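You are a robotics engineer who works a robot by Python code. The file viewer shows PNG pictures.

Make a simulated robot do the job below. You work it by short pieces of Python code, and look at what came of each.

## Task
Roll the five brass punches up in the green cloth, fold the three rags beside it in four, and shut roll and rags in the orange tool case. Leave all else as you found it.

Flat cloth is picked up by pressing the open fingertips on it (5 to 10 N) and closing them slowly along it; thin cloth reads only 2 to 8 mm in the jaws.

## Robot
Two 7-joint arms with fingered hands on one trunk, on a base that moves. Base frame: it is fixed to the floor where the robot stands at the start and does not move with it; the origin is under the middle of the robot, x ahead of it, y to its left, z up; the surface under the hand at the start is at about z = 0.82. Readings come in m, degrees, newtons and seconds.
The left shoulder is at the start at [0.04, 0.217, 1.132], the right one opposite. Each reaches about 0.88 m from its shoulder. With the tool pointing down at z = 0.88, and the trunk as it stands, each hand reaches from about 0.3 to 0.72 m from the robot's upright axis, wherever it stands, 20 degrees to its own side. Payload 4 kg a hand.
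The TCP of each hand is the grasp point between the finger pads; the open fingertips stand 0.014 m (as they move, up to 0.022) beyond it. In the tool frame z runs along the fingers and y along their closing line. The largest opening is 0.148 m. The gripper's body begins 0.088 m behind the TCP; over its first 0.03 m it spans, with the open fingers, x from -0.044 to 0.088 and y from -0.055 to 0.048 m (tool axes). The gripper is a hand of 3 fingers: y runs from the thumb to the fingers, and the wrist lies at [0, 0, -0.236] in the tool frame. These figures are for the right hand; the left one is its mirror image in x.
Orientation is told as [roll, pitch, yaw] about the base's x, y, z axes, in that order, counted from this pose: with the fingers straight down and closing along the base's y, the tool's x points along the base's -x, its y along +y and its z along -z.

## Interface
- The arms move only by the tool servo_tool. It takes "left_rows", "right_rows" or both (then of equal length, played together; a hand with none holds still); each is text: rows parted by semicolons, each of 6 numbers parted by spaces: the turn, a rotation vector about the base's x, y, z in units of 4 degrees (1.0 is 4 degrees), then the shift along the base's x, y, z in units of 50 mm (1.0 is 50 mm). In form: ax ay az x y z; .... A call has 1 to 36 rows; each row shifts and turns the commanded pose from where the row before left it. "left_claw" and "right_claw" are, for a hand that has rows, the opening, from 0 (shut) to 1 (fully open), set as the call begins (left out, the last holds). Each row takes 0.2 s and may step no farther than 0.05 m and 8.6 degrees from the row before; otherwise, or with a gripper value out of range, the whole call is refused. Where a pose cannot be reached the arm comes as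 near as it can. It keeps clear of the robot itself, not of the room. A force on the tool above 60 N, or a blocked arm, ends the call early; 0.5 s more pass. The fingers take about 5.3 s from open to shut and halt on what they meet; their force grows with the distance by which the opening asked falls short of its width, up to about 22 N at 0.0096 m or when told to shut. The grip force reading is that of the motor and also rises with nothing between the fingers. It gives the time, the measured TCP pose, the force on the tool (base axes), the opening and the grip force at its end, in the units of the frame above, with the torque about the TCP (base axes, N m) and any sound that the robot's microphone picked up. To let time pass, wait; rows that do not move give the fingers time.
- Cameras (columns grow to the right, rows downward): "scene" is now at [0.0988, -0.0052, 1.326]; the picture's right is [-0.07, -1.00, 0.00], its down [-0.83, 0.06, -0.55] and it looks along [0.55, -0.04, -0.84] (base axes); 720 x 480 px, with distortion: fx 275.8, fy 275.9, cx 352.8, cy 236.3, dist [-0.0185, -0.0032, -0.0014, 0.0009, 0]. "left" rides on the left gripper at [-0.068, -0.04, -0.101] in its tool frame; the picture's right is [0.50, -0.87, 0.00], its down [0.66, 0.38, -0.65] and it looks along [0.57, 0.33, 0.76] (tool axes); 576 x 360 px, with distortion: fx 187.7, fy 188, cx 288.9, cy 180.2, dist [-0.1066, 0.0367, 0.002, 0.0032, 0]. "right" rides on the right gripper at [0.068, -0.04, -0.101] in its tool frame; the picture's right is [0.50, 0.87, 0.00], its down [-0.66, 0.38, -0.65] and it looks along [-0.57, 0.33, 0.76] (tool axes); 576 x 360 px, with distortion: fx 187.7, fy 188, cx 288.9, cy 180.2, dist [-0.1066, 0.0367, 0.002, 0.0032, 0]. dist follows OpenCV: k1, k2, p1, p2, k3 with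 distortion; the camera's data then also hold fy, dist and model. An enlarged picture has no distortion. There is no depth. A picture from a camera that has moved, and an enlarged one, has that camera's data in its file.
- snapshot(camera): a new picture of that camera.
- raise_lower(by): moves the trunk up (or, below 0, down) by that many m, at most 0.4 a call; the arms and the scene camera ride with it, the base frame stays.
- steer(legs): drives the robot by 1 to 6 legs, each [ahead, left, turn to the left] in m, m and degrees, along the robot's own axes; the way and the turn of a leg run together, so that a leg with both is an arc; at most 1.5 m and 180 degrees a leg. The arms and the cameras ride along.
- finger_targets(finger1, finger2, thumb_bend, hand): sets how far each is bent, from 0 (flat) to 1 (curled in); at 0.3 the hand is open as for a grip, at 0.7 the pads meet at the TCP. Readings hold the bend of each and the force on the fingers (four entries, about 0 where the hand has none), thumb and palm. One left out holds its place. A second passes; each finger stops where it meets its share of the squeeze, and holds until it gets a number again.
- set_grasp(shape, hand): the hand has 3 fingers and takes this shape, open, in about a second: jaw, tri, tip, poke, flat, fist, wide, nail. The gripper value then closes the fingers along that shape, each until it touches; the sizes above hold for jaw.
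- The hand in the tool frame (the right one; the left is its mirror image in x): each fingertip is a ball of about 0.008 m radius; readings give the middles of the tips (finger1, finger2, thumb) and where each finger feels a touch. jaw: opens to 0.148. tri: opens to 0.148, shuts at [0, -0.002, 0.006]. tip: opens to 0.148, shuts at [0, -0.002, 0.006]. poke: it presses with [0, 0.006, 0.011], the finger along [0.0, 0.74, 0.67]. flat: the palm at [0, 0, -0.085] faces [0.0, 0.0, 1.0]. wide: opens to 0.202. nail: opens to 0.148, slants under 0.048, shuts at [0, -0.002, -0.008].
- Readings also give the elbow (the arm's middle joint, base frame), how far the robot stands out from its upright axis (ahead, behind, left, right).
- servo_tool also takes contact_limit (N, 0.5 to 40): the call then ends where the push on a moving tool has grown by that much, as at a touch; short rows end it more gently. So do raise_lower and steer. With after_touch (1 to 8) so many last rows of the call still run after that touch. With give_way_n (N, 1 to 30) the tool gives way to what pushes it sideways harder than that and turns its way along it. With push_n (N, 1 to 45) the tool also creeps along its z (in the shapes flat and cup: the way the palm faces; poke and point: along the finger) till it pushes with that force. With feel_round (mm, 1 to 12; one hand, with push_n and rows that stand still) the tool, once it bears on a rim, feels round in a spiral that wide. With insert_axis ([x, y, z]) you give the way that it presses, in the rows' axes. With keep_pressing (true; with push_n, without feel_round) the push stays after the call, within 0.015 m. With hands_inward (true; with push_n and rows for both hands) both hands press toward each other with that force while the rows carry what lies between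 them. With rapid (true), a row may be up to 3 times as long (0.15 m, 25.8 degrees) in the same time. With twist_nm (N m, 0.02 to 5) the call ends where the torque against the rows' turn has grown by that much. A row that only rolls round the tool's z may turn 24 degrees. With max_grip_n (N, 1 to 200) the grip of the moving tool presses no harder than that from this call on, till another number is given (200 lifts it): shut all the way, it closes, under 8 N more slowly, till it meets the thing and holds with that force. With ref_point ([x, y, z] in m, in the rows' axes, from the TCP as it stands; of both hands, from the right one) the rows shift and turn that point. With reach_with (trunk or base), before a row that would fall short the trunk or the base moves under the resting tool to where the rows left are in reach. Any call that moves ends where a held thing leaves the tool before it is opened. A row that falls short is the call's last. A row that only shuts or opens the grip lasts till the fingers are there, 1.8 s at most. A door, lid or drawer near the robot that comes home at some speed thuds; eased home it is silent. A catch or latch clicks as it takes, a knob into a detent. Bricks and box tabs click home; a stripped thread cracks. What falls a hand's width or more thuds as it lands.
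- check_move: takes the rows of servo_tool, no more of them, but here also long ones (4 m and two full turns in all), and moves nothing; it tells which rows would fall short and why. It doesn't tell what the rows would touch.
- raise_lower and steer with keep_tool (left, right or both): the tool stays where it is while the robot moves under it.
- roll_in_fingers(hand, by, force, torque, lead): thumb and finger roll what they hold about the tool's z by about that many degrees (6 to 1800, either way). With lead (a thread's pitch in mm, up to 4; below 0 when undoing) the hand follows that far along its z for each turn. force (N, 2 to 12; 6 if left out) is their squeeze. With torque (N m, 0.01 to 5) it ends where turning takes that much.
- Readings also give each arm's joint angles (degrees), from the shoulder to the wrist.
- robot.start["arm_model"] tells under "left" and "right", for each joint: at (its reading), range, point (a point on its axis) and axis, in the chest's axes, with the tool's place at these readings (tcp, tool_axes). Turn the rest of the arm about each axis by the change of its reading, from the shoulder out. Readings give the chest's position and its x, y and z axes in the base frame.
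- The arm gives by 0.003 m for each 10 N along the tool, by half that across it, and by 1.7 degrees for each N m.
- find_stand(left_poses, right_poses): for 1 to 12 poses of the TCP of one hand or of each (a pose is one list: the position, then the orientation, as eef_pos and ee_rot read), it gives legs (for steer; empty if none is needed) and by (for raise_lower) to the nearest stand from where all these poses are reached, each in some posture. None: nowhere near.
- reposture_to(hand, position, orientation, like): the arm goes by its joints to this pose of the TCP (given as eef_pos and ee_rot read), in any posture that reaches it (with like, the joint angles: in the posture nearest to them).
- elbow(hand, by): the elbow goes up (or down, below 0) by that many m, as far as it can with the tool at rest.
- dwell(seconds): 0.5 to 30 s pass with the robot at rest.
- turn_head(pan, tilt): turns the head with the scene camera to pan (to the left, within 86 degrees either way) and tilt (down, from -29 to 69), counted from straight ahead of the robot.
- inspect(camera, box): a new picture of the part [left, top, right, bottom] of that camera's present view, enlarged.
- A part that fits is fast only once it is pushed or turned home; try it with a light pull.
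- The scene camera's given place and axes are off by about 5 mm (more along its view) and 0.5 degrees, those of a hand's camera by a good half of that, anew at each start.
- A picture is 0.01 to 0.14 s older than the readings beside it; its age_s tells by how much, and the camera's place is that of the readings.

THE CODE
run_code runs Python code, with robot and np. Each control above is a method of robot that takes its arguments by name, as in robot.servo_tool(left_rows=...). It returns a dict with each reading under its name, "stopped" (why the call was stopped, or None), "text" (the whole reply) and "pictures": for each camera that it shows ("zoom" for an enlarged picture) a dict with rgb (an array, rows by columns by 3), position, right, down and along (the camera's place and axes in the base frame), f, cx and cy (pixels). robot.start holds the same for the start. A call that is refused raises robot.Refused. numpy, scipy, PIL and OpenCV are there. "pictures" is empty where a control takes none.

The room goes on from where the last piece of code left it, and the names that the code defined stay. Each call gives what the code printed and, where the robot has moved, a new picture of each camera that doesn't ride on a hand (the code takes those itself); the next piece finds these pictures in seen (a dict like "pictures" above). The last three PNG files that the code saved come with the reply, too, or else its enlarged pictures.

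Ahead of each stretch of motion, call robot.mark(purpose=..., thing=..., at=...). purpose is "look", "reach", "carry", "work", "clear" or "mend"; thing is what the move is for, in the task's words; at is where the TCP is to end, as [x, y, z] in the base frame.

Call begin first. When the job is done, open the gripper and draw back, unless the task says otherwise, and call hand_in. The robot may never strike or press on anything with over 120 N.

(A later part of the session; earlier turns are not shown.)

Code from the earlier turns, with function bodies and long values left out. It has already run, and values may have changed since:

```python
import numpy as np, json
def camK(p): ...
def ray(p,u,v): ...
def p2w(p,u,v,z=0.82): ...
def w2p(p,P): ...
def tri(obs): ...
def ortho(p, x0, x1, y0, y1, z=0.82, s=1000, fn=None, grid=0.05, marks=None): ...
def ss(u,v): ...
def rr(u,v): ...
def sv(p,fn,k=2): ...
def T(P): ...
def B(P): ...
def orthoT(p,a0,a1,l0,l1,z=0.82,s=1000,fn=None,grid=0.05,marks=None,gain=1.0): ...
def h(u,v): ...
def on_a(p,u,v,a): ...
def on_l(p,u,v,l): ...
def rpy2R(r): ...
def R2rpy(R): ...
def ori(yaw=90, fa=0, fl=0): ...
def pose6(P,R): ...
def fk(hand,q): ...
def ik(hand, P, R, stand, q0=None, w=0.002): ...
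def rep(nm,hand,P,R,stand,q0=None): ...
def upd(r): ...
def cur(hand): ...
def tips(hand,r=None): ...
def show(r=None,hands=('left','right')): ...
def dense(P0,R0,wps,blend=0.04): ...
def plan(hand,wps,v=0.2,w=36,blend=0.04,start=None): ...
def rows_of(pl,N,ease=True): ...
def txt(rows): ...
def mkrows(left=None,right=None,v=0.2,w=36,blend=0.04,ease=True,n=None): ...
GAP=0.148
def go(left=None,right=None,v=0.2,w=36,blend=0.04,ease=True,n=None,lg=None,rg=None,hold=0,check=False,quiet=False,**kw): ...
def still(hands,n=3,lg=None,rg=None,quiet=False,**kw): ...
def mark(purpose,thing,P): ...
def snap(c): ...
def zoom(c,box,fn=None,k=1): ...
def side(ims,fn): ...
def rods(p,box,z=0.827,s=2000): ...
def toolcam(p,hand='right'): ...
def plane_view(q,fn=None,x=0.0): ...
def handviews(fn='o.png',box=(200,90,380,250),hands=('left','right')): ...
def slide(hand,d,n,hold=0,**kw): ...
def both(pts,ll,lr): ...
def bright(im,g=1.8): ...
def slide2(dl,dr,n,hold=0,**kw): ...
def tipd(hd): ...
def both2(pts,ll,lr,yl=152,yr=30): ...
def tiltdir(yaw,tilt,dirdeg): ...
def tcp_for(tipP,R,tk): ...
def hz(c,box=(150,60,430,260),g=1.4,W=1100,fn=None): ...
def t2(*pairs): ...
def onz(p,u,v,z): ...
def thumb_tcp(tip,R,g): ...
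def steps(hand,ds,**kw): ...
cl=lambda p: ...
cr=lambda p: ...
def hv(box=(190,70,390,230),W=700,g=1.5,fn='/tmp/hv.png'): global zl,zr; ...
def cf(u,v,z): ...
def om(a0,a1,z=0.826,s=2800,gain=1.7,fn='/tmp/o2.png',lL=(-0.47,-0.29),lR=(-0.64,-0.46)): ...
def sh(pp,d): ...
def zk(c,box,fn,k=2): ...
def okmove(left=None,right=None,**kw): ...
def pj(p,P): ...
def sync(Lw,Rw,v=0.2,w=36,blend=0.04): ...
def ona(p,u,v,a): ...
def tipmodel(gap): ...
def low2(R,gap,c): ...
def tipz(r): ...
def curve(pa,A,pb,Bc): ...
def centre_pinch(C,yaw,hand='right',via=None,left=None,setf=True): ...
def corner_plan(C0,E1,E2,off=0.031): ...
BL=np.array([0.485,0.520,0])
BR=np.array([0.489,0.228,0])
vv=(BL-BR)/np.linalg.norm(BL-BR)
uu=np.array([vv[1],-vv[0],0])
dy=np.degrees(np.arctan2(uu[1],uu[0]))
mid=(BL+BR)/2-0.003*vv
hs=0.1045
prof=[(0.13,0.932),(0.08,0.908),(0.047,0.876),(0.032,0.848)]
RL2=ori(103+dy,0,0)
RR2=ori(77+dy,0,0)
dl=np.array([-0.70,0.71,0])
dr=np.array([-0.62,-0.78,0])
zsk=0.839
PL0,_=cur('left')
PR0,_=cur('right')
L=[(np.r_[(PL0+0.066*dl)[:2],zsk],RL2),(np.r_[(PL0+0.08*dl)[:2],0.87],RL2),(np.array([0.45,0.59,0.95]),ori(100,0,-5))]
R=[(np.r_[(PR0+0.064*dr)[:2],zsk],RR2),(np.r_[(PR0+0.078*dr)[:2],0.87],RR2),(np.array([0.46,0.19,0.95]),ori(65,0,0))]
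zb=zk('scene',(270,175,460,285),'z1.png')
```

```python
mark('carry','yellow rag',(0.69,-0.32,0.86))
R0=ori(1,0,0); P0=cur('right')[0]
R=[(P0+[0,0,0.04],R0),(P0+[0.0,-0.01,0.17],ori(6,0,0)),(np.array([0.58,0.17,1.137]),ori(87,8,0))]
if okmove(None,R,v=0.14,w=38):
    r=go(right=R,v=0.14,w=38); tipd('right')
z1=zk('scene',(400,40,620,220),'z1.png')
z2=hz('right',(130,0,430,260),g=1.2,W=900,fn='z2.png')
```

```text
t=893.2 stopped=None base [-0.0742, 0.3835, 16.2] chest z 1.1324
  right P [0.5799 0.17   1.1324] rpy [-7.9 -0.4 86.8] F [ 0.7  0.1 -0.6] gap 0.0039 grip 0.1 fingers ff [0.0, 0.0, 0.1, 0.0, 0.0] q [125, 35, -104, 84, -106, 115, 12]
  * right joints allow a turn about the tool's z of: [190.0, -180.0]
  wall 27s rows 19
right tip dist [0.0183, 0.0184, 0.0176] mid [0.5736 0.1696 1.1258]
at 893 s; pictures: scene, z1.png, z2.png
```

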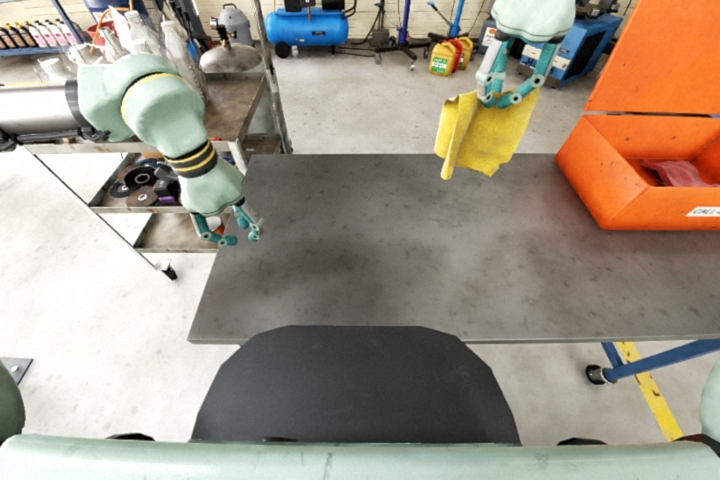

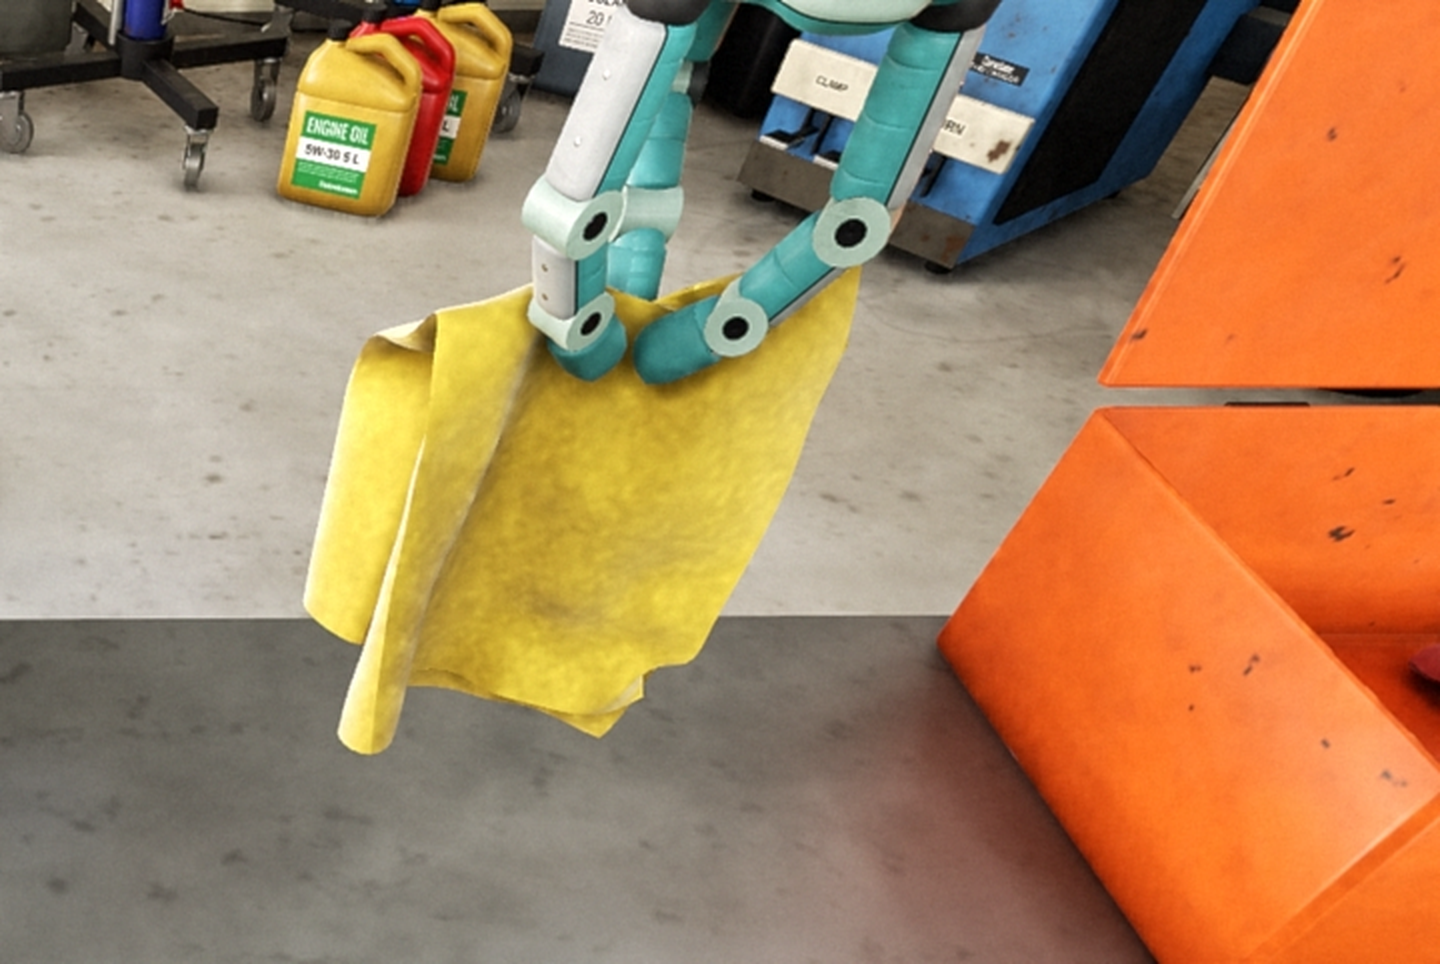

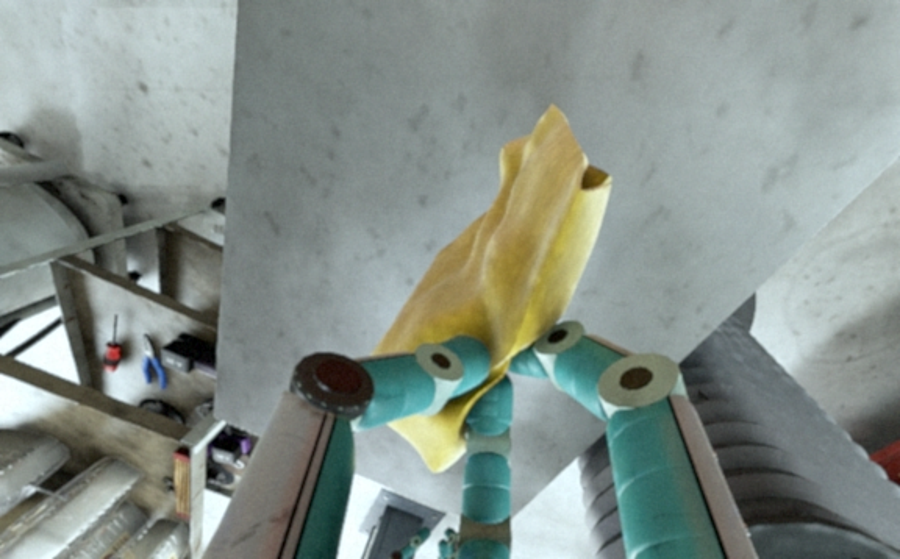

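```python
r=upd(robot.steer(legs=[[-0.006,-0.48,0]])); show(r); print(T(np.r_[r['robot x, y, heading'][:2],0]))
lb=-0.315
R=[((0.67,lb,1.135),ori(89,16,0)),((0.757,lb,1.065),ori(90,24,0)),((0.778,lb,1.003),ori(90,24,0))]
R=[(np.array(p),r) for p,r in R]
if okmove(None,R,v=0.15):
    r=go(right=R,v=0.15); tipd('right')
z1=zk('scene',(380,80,510,200),'z1.png')
z2=hz('right',(100,0,460,300),g=1.4,W=1000,fn='z2.png')
```

```text
t=896.6 stopped=None base [0.0549, -0.0809, 15.1] chest z 1.1324
  left P [0.4415 0.1028 0.9503] rpy [ 0.8  4.8 98.9] F [1.3 0.1 0.3] gap 0.0262 grip 0.1 jaw ff [0.0, 0.0, 0.0, 0.1, 0.0] q [110, 49, -105, 123, -106, 94, 53]
  right P [ 0.5625 -0.3198  1.1324] rpy [-7.9 -0.5 85.6] F [ 0.8 -0.  -0.3] gap 0.0039 grip 0.0 fingers ff [0.0, 0.0, 0.0, 0.0, 0.1] q [125, 35, -104, 84, -106, 115, 12]
[ 0.0292 -0.0933  0.    ]
t=899.8 stopped=None base [0.055, -0.0809, 15.1] chest z 1.1324
  right P [ 0.7788 -0.3141  1.0031] rpy [-24.1  -0.1  89.9] F [1.4 0.3 0.8] gap 0.0039 grip 0.0 fingers ff [0.0, 0.0, 0.0, 0.1, 0.0] q [102, 17, -101, 43, -111, 84, 0]
  * right joints allow a turn about the tool's z of: [180.0, -170.0]
  wall 17s rows 12
right tip dist [0.0183, 0.0184, 0.0176] mid [ 0.7746 -0.3148  0.995 ]
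at 900 s; pictures: scene, z1.png, z2.png
```

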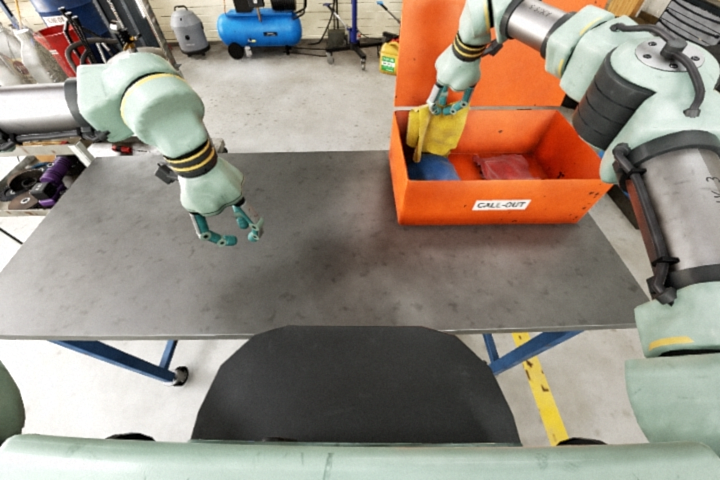

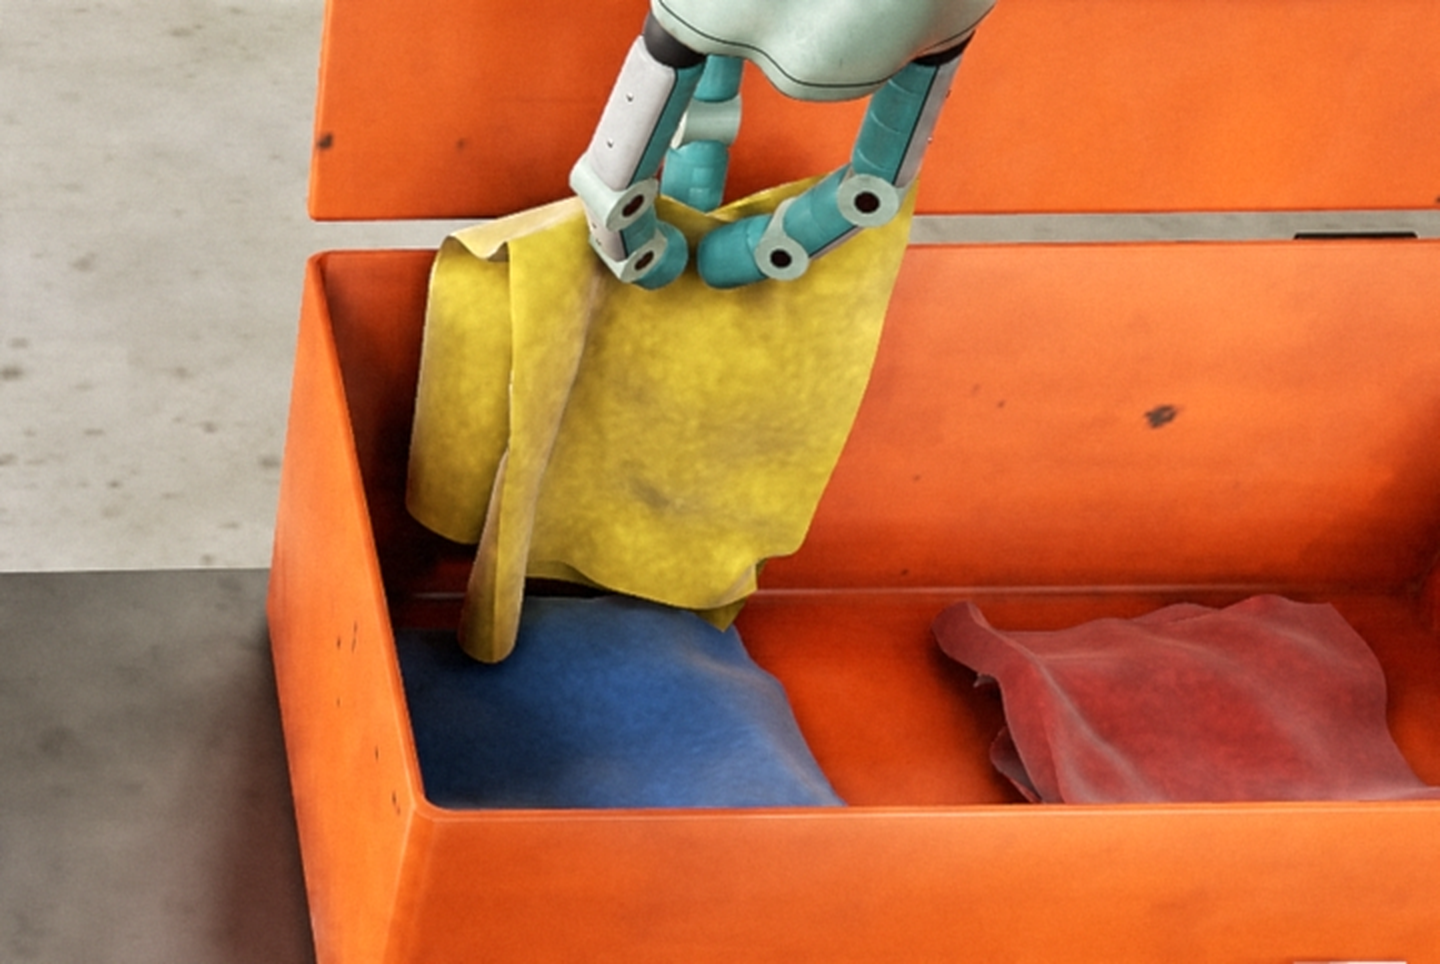

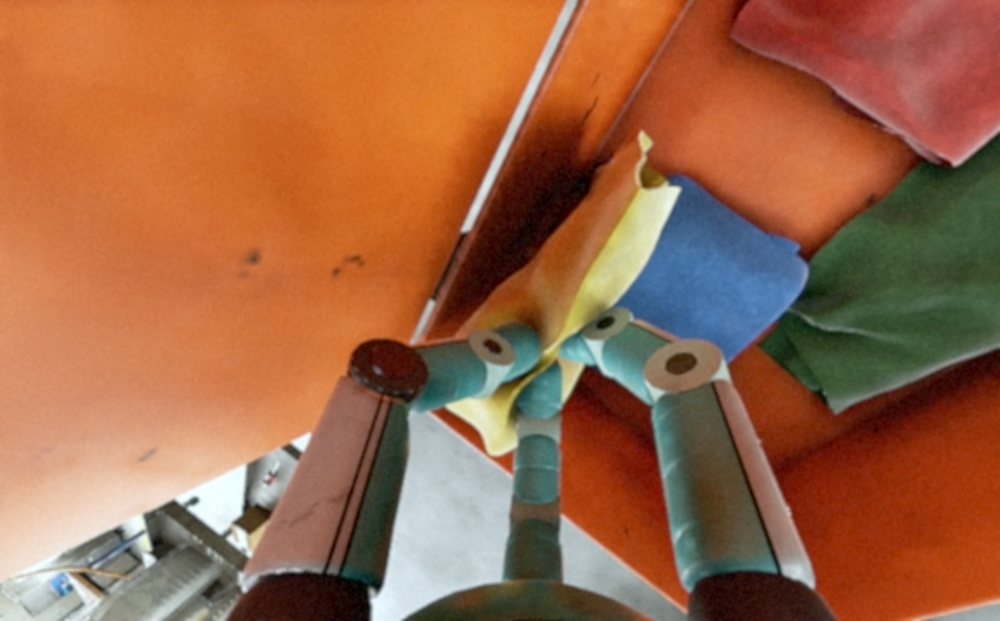

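```python
R=[((0.767,-0.308,0.978),ori(90,24,0)),((0.74,-0.315,0.941),ori(90,23,0)),((0.703,-0.333,0.892),ori(90,20,0)),((0.682,-0.34,0.866),ori(90,18,0))]
R=[(np.array(p),r) for p,r in R]
if okmove(None,R,v=0.08):
    r=go(right=R,v=0.08,blend=0.02); tipd('right')
z1=zk('scene',(380,110,510,200),'z1.png')
z2=hz('right',(60,0,460,300),g=1.4,W=1000,fn='z2.png')
```

```text
t=903.5 stopped=None base [0.055, -0.0809, 15.1] chest z 1.1324
  right P [ 0.681  -0.3404  0.8663] rpy [-18.    0.   90.1] F [1.8 0.1 0.7] gap 0.0039 grip 0.0 fingers ff [0.1, 0.0, 0.0, 0.0, 0.1] q [93, 34, -104, 77, -119, 77, 23]
  * right joints allow a turn about the tool's z of: [170.0, -200.0]
  wall 26s rows 13
right tip dist [0.018, 0.0178, 0.0176] mid [ 0.676  -0.341   0.8591]
at 904 s; pictures: scene, z1.png, z2.png
```

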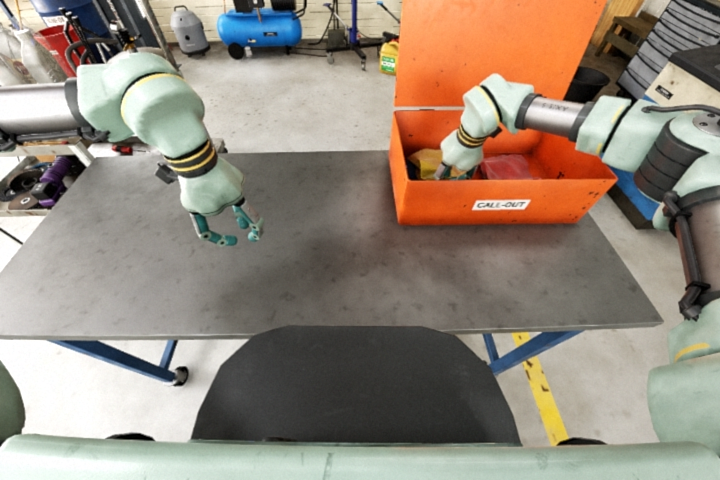

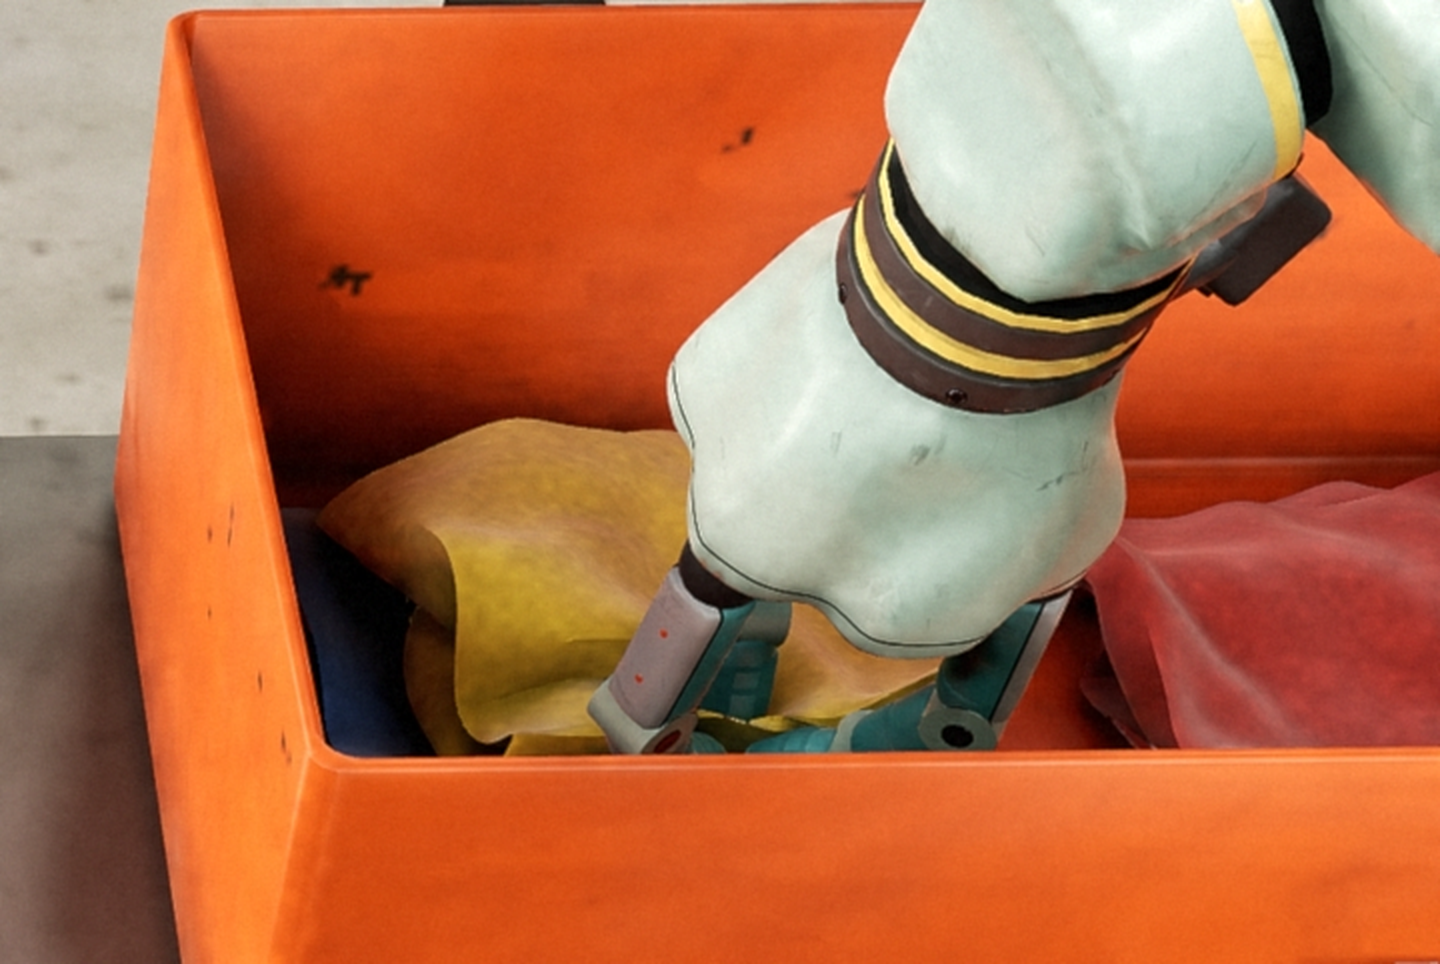

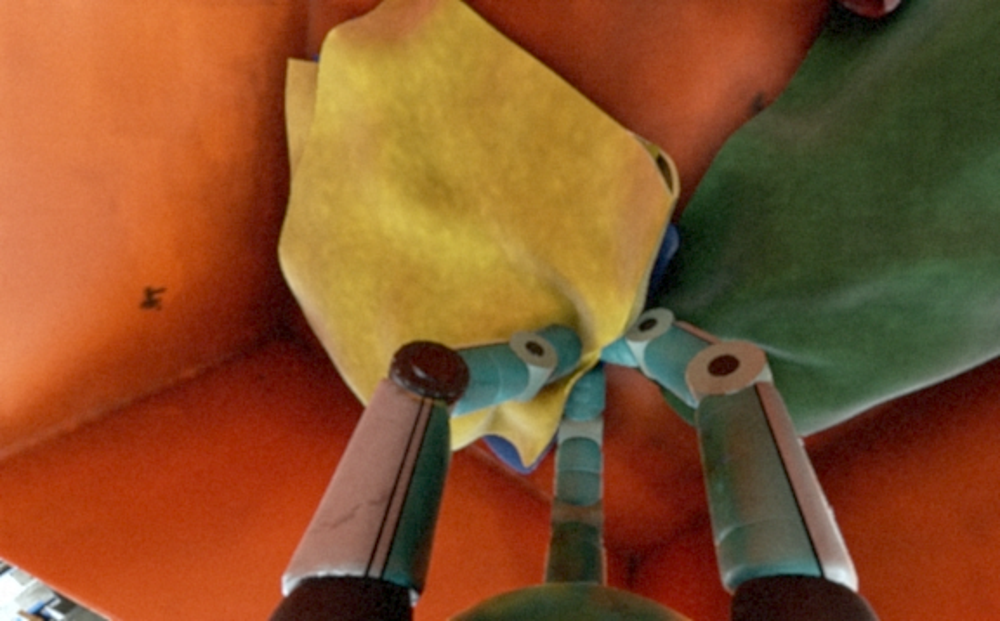

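```python
mark('clear','yellow rag',(0.70,-0.335,0.96))
slide('right',(0.0,0,-0.006),2,hold=2,right_claw=0.026/GAP)
R=[(np.array([0.682,-0.34,0.90]),ori(90,17,0)),(np.array([0.70,-0.335,0.975]),ori(90,10,0))]
if okmove(None,R,v=0.13): go(right=R,v=0.13)
z1=zk('scene',(385,120,500,200),'z1.png')
z2=hz('right',(130,0,400,240),g=1.4,W=1000,fn='z2.png')
orthoT(z2,0.60,0.85,-0.46,-0.20,z=0.855,s=3400,fn='o.png',grid=0.025,gain=1.4)
```

```text
t=904.9 stopped=None base [0.055, -0.0809, 15.1] chest z 1.1324
  right P [ 0.6816 -0.3399  0.8606] rpy [-18.    0.   90.1] F [1.5 0.5 0.4] gap 0.0223 grip 3.4 jaw ff [0.1, 0.0, 0.1, 0.1, 0.0] q [93, 34, -104, 76, -120, 77, 23]
  * right joints allow a turn about the tool's z of: [170.0, -200.0]
t=906.1 stopped=stopped in row 5 (right hand): the held thing left the tool; the commanded pose is now the measured one base [0.055, -0.0809, 15.1] chest z 1.1324
  right P [ 0.6897 -0.3374  0.933 ] rpy [-14.   -0.1  90.1] F [ 1.4 -0.1 -0.5] gap 0.025 grip 0.1 jaw ff [0.0, 0.0, 0.0, 0.0, 0.1] q [100, 30, -104, 68, -112, 87, 11]
  * right joints allow a turn about the tool's z of: [180.0, -180.0] | stopped in row 5 (right hand): the held thing left the tool; the commanded pose is now the measured one
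  wall 9s rows 7
at 906 s; pictures: scene, z1.png, z2.png, o.png
```

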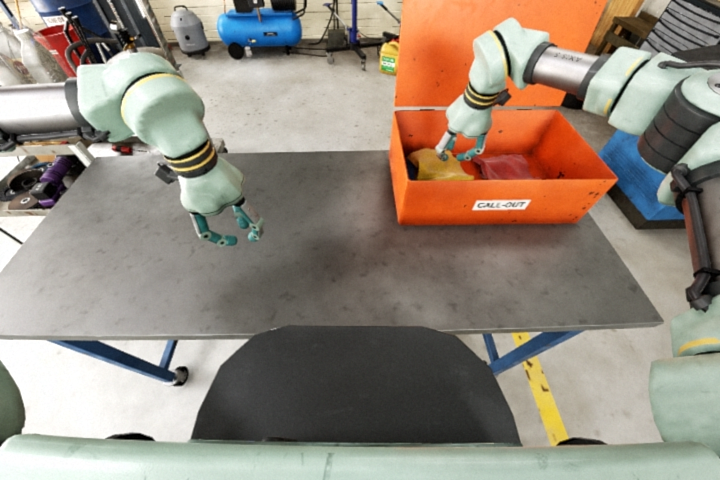

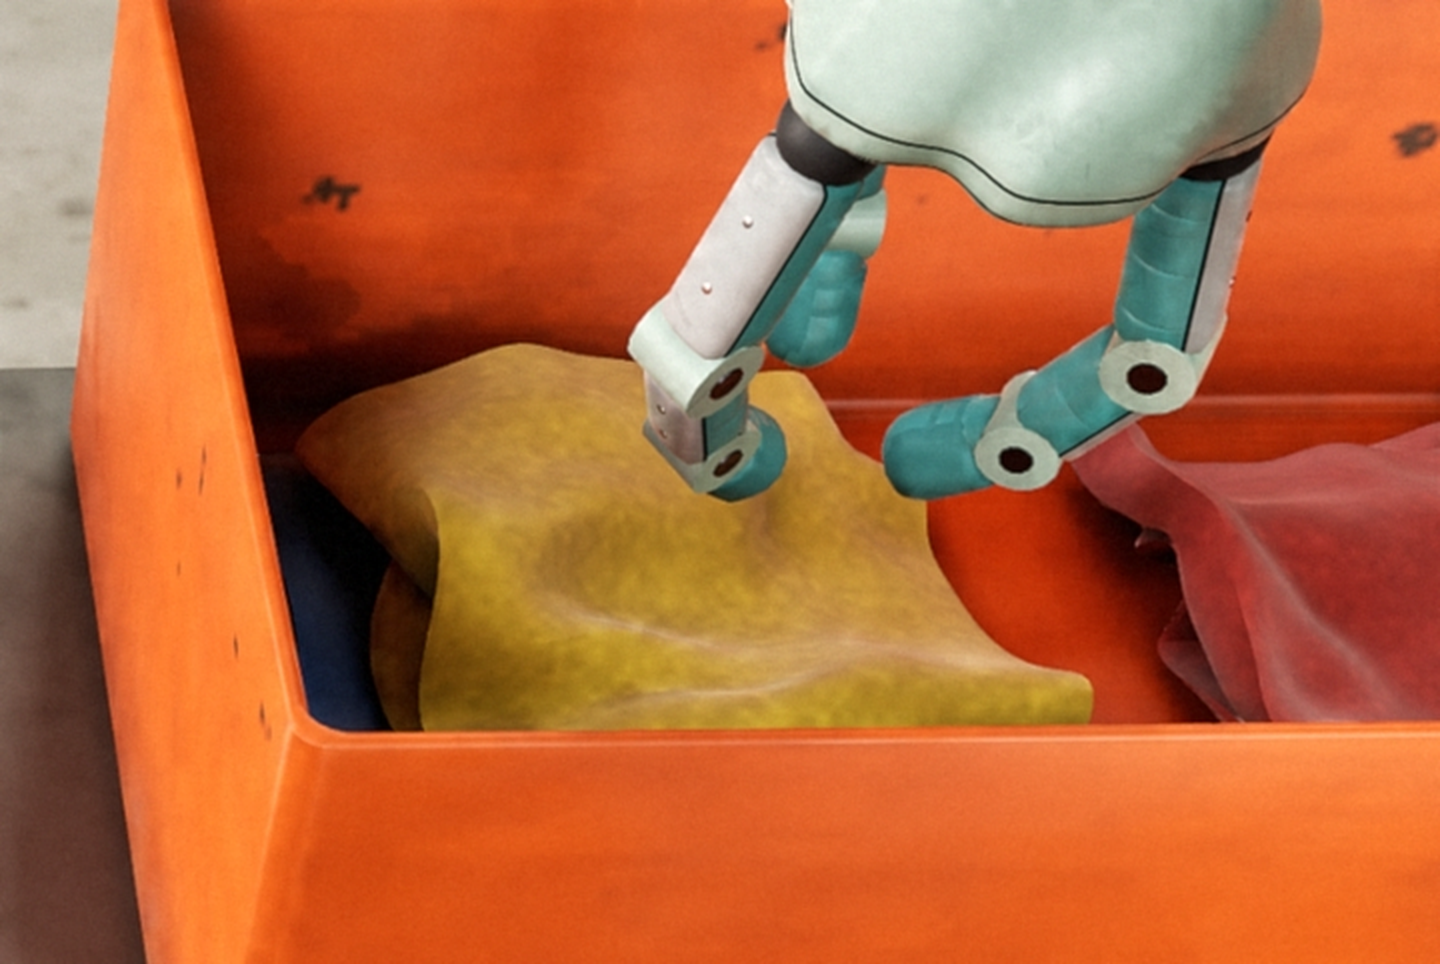

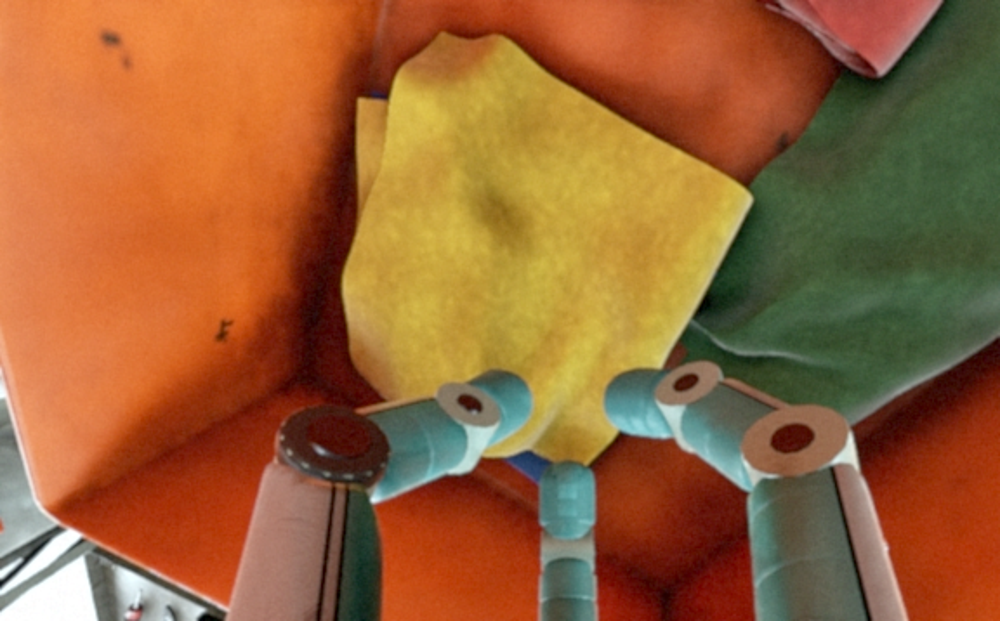

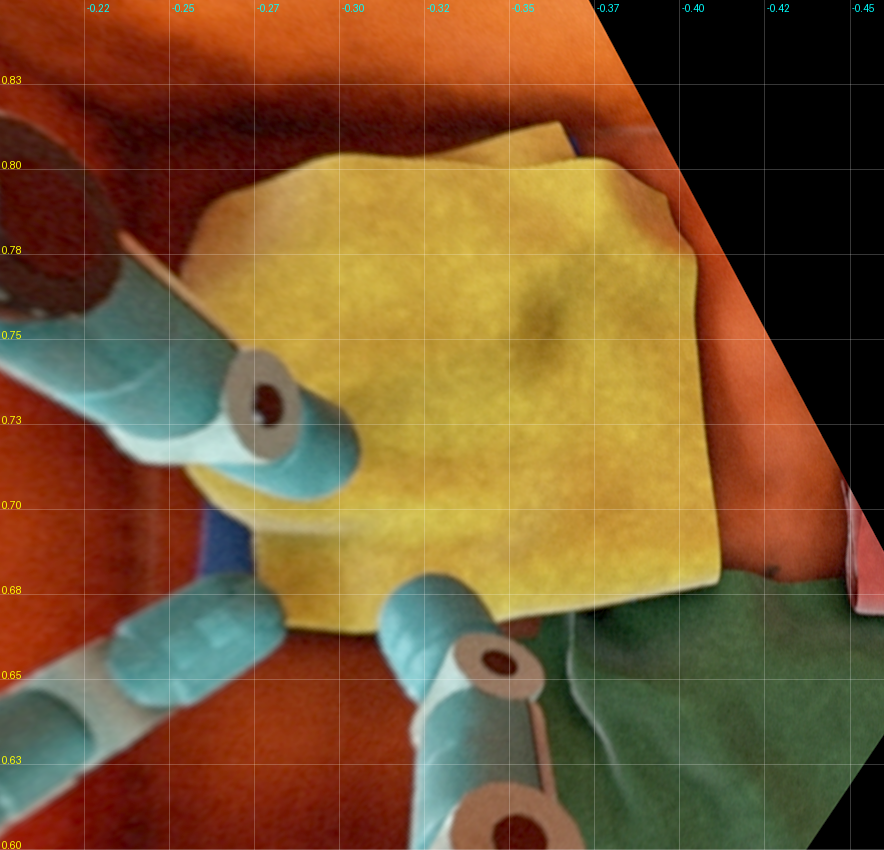

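```python
Rp=ori(118,7,0)
R=[(np.array([0.732,-0.312,0.925]),Rp),(np.array([0.738,-0.305,0.868]),Rp)]
mark('work','yellow rag',(0.738,-0.305,0.85))
if okmove(None,R+[(np.array([0.738,-0.303,0.846]),Rp)],v=0.1):
    go(right=R,v=0.1,rg=0.075,blend=0.015)
    r=slide('right',(0,0.002,-0.024),5,contact_limit=6)
    print(tips('right').round(4))
z1=zk('scene',(385,120,500,200),'z1.png')
z2=hz('right',(60,0,520,330),g=1.4,W=1000,fn='z2.png')
```

```text
CHECK: right hand would fall short: row 10 (row 10: the arm is stretched; short by 0.006 m and 0.0 degrees; the last pose is in reach with the trunk moved by -0.05 m; with reach_with the robot looks for a place from which the rows are in reach)
right fingertips at the last pose, as now bent (base frame): [[0.8, -0.097, 0.839], [0.775, -0.071, 0.837], [0.809, -0.062, 0.842]]
at 906 s; pictures: scene, z1.png, z2.png
```

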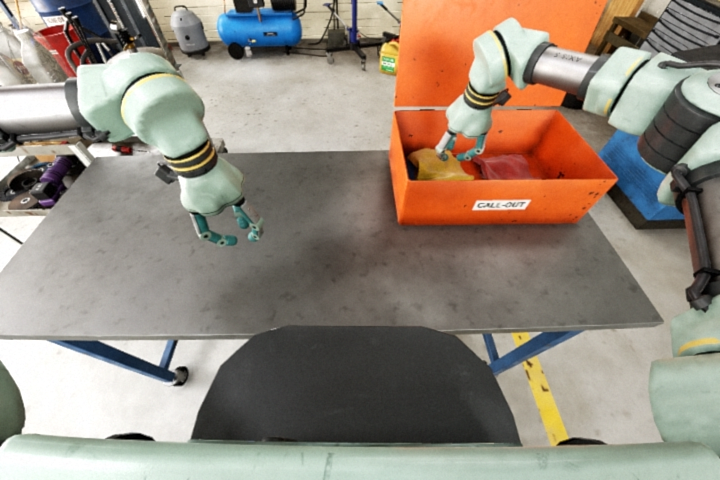

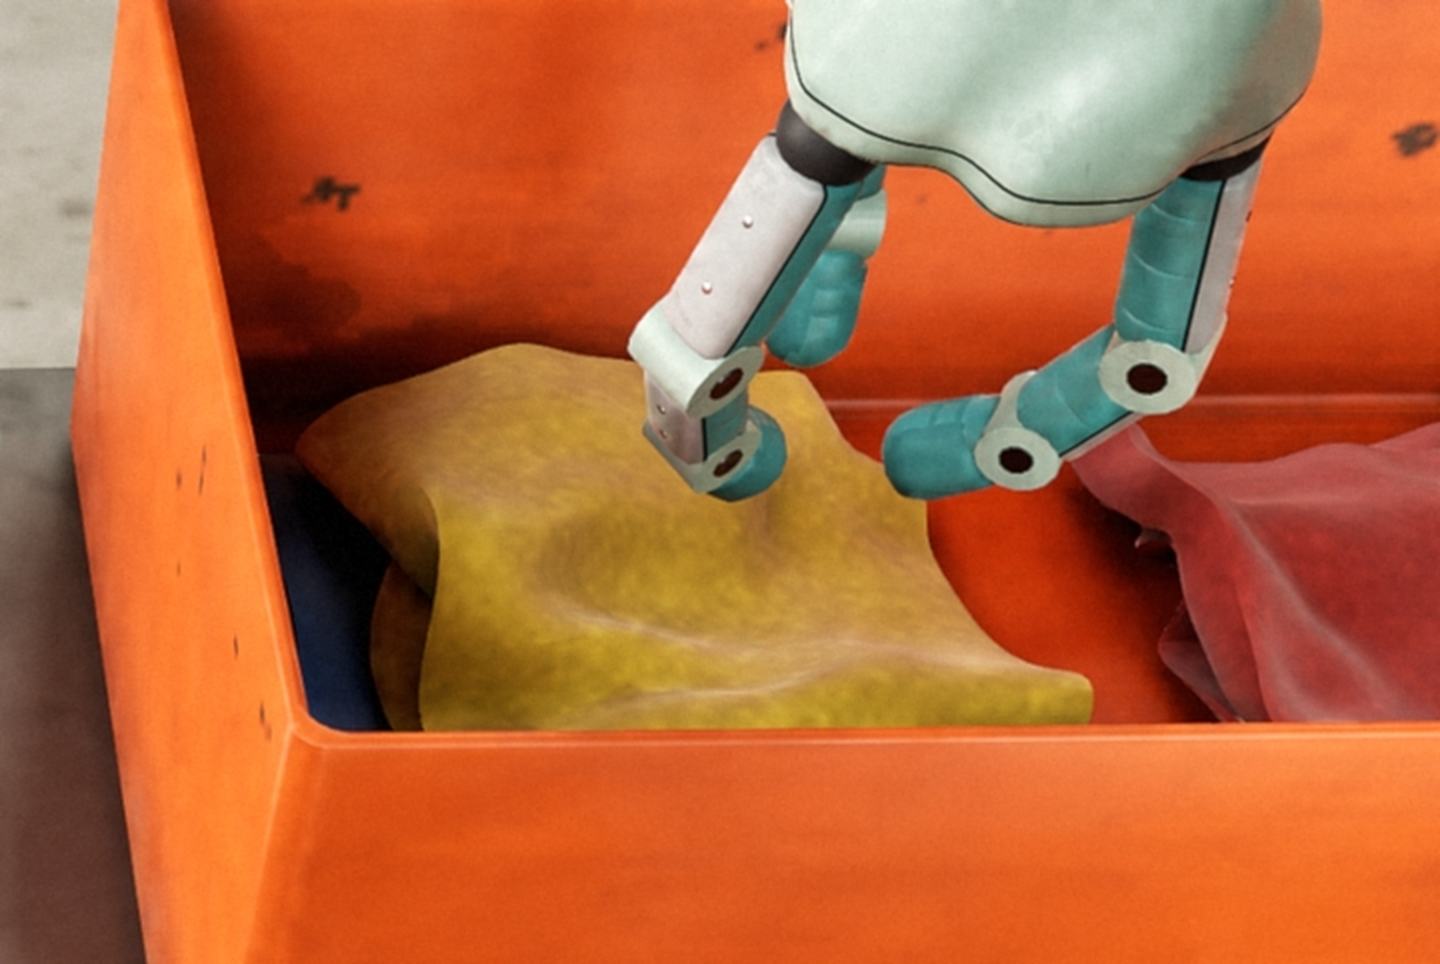

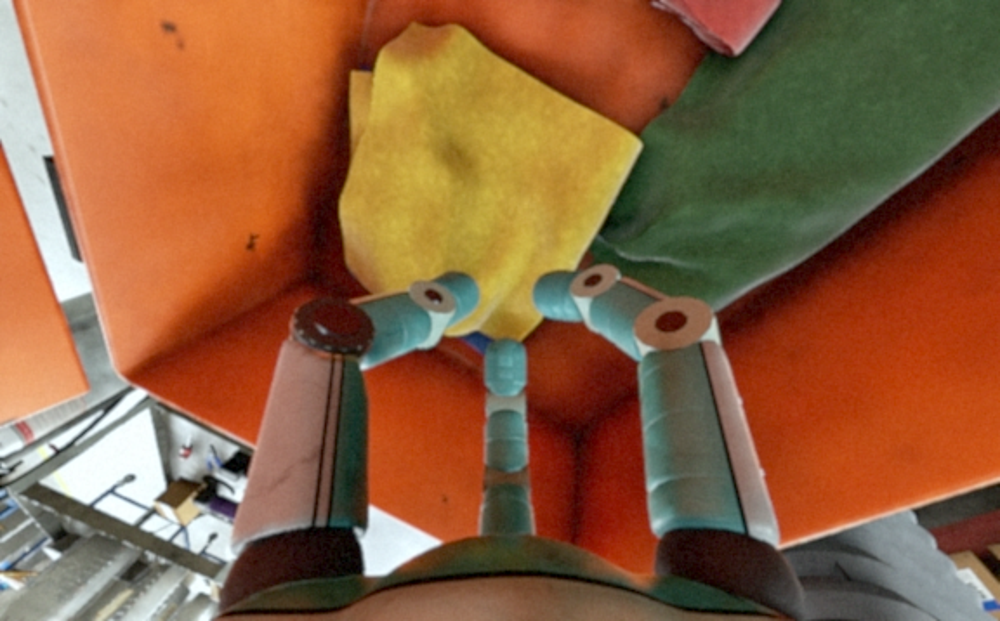

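```python
Rp=ori(118,9,-2)
R=[(np.array([0.728,-0.312,0.925]),Rp),(np.array([0.735,-0.307,0.868]),Rp)]
mark('work','yellow rag',(0.735,-0.305,0.85))
if okmove(None,R+[(np.array([0.735,-0.305,0.846]),Rp)],v=0.1):
    go(right=R,v=0.1,rg=0.075,blend=0.015)
    r=slide('right',(0,0.002,-0.024),5,contact_limit=6)
    print(tips('right').round(4))
z1=zk('scene',(385,120,500,200),'z1.png')
z2=hz('right',(60,0,520,330),g=1.4,W=1000,fn='z2.png')
```

```text
t=908.5 stopped=None base [0.0549, -0.0809, 15.1] chest z 1.1324
  right P [ 0.7363 -0.3068  0.8681] rpy [ -6.9   6.  117.5] F [1.1 0.2 0.7] gap 0.0739 grip 0.1 jaw ff [0.0, 0.0, 0.0, 0.1, 0.1] q [92, 12, -108, 33, -106, 88, -34]
  * right joints allow a turn about the tool's z of: [210.0, -130.0]
  wall 14s rows 9
t=910.2 stopped=stopped in row 5 (right hand): the force on the tool changed by as much as was asked; the commanded pose now lies on the row's line, as far along as the tool got base [0.055, -0.0809, 15.1] chest z 1.1323
  right P [ 0.7365 -0.3052  0.851 ] rpy [ -6.8   5.7 117.5] F [0.9 0.  2.8] gap 0.0751 grip 0.1 jaw ff [0.0, 0.0, 0.0, 0.0, 0.1] q [90, 11, -107, 31, -105, 87, -34]
  * right joints allow a turn about the tool's z of: [210.0, -140.0] | stopped in row 5 (right hand): the force on the tool changed by as much as was asked; the commanded pose now lies on the row's line, as far along as the tool got
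[[ 0.7363 -0.3512  0.8465]
 [ 0.7003 -0.2811  0.8388]
 [ 0.7772 -0.2838  0.8503]]
at 910 s; pictures: scene, z1.png, z2.png
```

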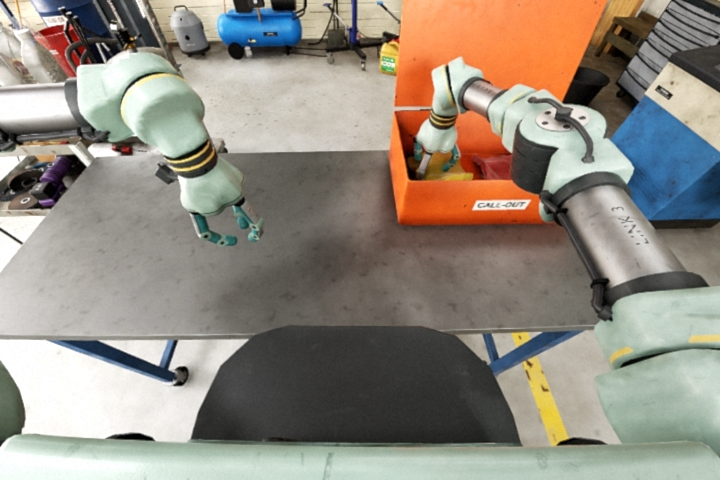

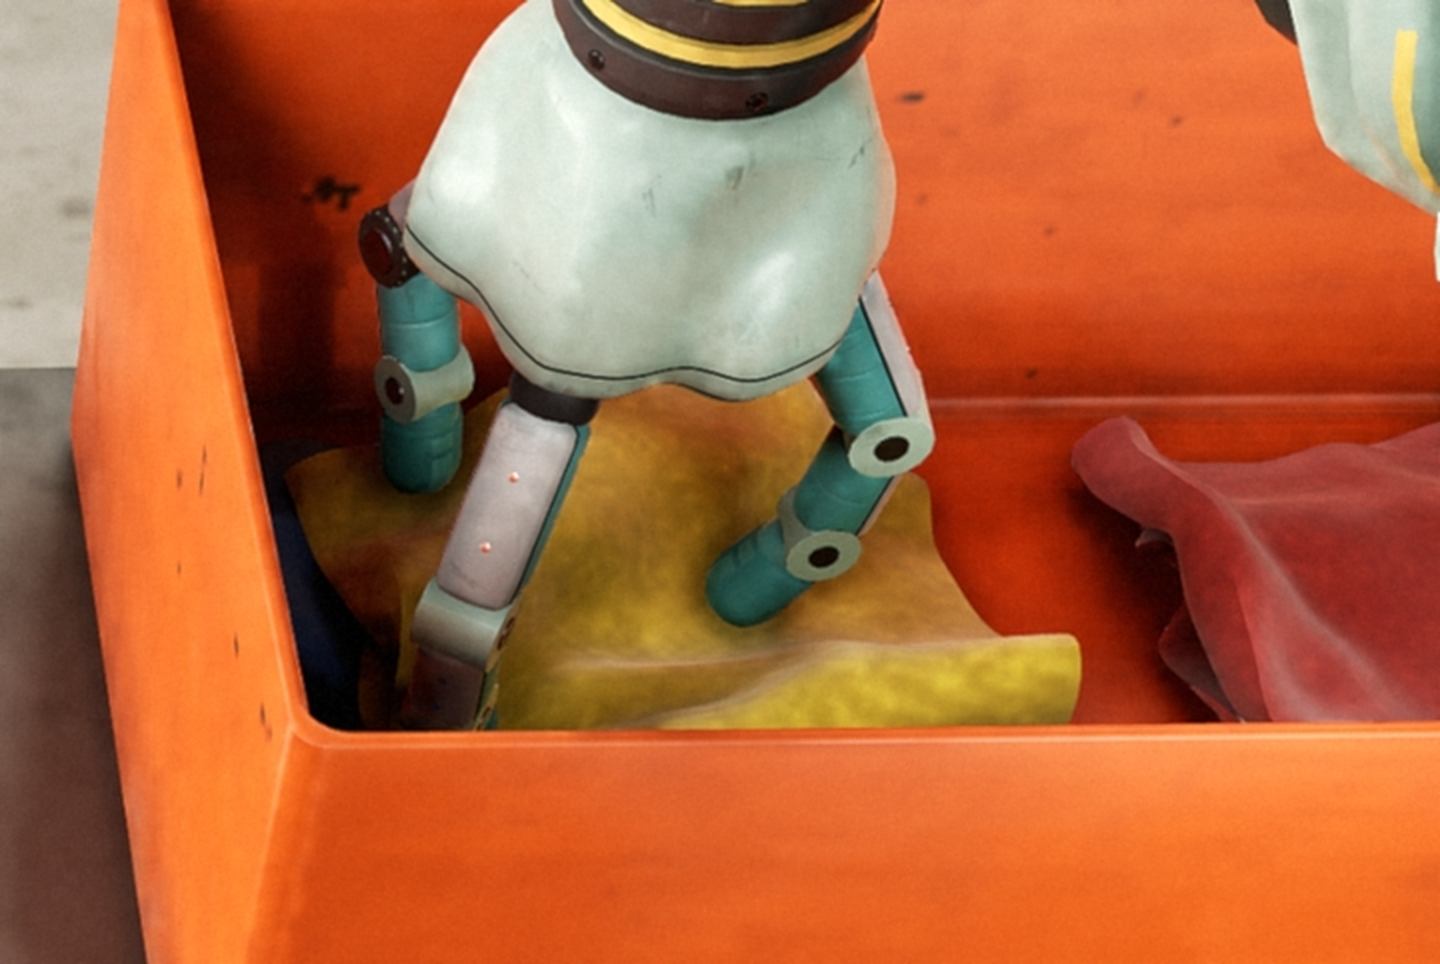

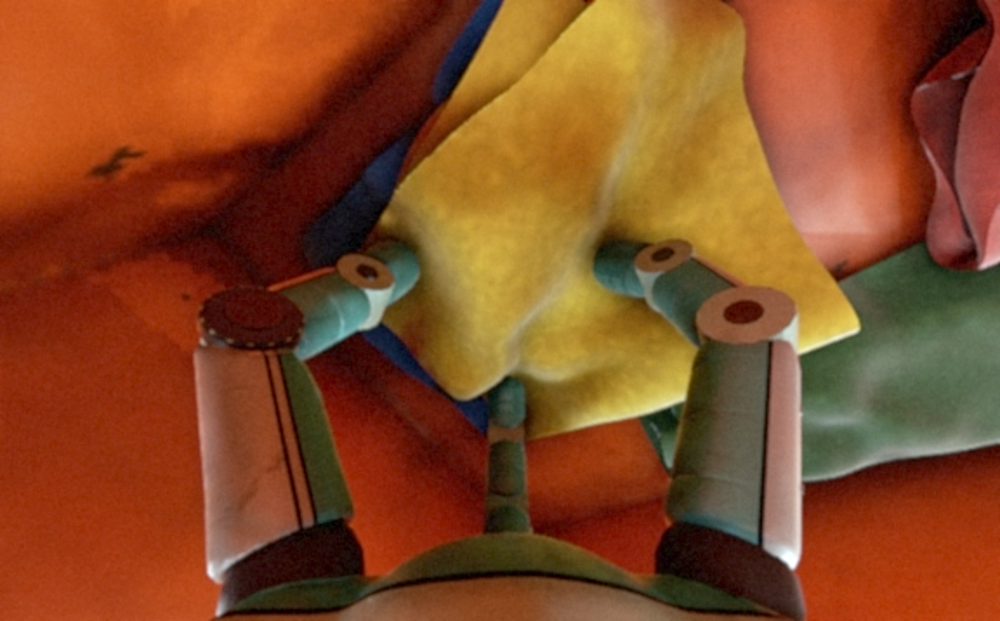

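```python
Rp2=ori(118,8,0)
R=[(np.array([0.733,-0.308,0.895]),Rp),(np.array([0.728,-0.39,0.897]),Rp2),(np.array([0.726,-0.395,0.866]),Rp2)]
mark('work','yellow rag',(0.726,-0.395,0.85))
if okmove(None,R+[(np.array([0.726,-0.395,0.848]),Rp2)],v=0.1):
    go(right=R,v=0.1,blend=0.015)
    r=slide('right',(0,0.0,-0.018),4,contact_limit=5)
    print(tips('right').round(4))
    mark('clear','yellow rag',(0.66,-0.40,1.04))
    R=[(np.array([0.722,-0.395,0.91]),ori(115,9,0)),(np.array([0.66,-0.40,1.04]),ori(95,14,0))]
    if okmove(None,R,v=0.15): go(right=R,v=0.15,rg=0.05)
z1=zk('scene',(385,120,560,200),'z1.png')
z2=hz('right',(100,0,460,260),g=1.4,W=1200,fn='z2.png')
orthoT(z2,0.55,0.85,-0.62,-0.20,z=0.845,s=2800,fn='o.png',grid=0.025,gain=1.4)
```

```text
t=913.8 stopped=None base [0.055, -0.0809, 15.1] chest z 1.1324
  right P [ 0.724  -0.3957  0.8647] rpy [ -7.2   4.  117.7] F [0.9 0.  0.6] gap 0.0749 grip 0.1 jaw ff [0.0, 0.1, 0.0, 0.0, 0.1] q [92, 22, -107, 36, -103, 87, -41]
  * right joints allow a turn about the tool's z of: [220.0, -130.0]
  wall 20s rows 10
t=915.4 stopped=stopped in row 4 (right hand): the force on the tool changed by as much as was asked; the commanded pose now lies on the row's line, as far along as the tool got base [0.055, -0.0809, 15.1] chest z 1.1324
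  right P [ 0.7246 -0.3953  0.8525] rpy [ -7.2   3.9 117.8] F [ 0.7 -0.4  2.9] gap 0.0746 grip 0.0 jaw ff [0.0, 0.0, 0.0, 0.0, 0.1] q [90, 21, -106, 34, -103, 86, -42]
  * right joints allow a turn about the tool's z of: [220.0, -130.0] | stopped in row 4 (right hand): the force on the tool changed by as much as was asked; the commanded pose now lies on the row's line, as far along as the tool got
[[ 0.7246 -0.4412  0.8466]
 [ 0.6864 -0.3719  0.8406]
 [ 0.7651 -0.3736  0.8521]]
t=918.4 stopped=None base [0.0549, -0.0809, 15.1] chest z 1.1324
  right P [ 0.6592 -0.4014  1.0383] rpy [-13.9   1.3  95. ] F [ 1.1 -0.   0. ] gap 0.0494 grip 0.1 jaw ff [0.0, 0.0, 0.0, 0.0, 0.0] q [113, 38, -107, 71, -109, 97, -5]
  * right joints allow a turn about the tool's z of: [200.0, -160.0]
  wall 11s rows 9
at 918 s; pictures: scene, z1.png, z2.png, o.png
```

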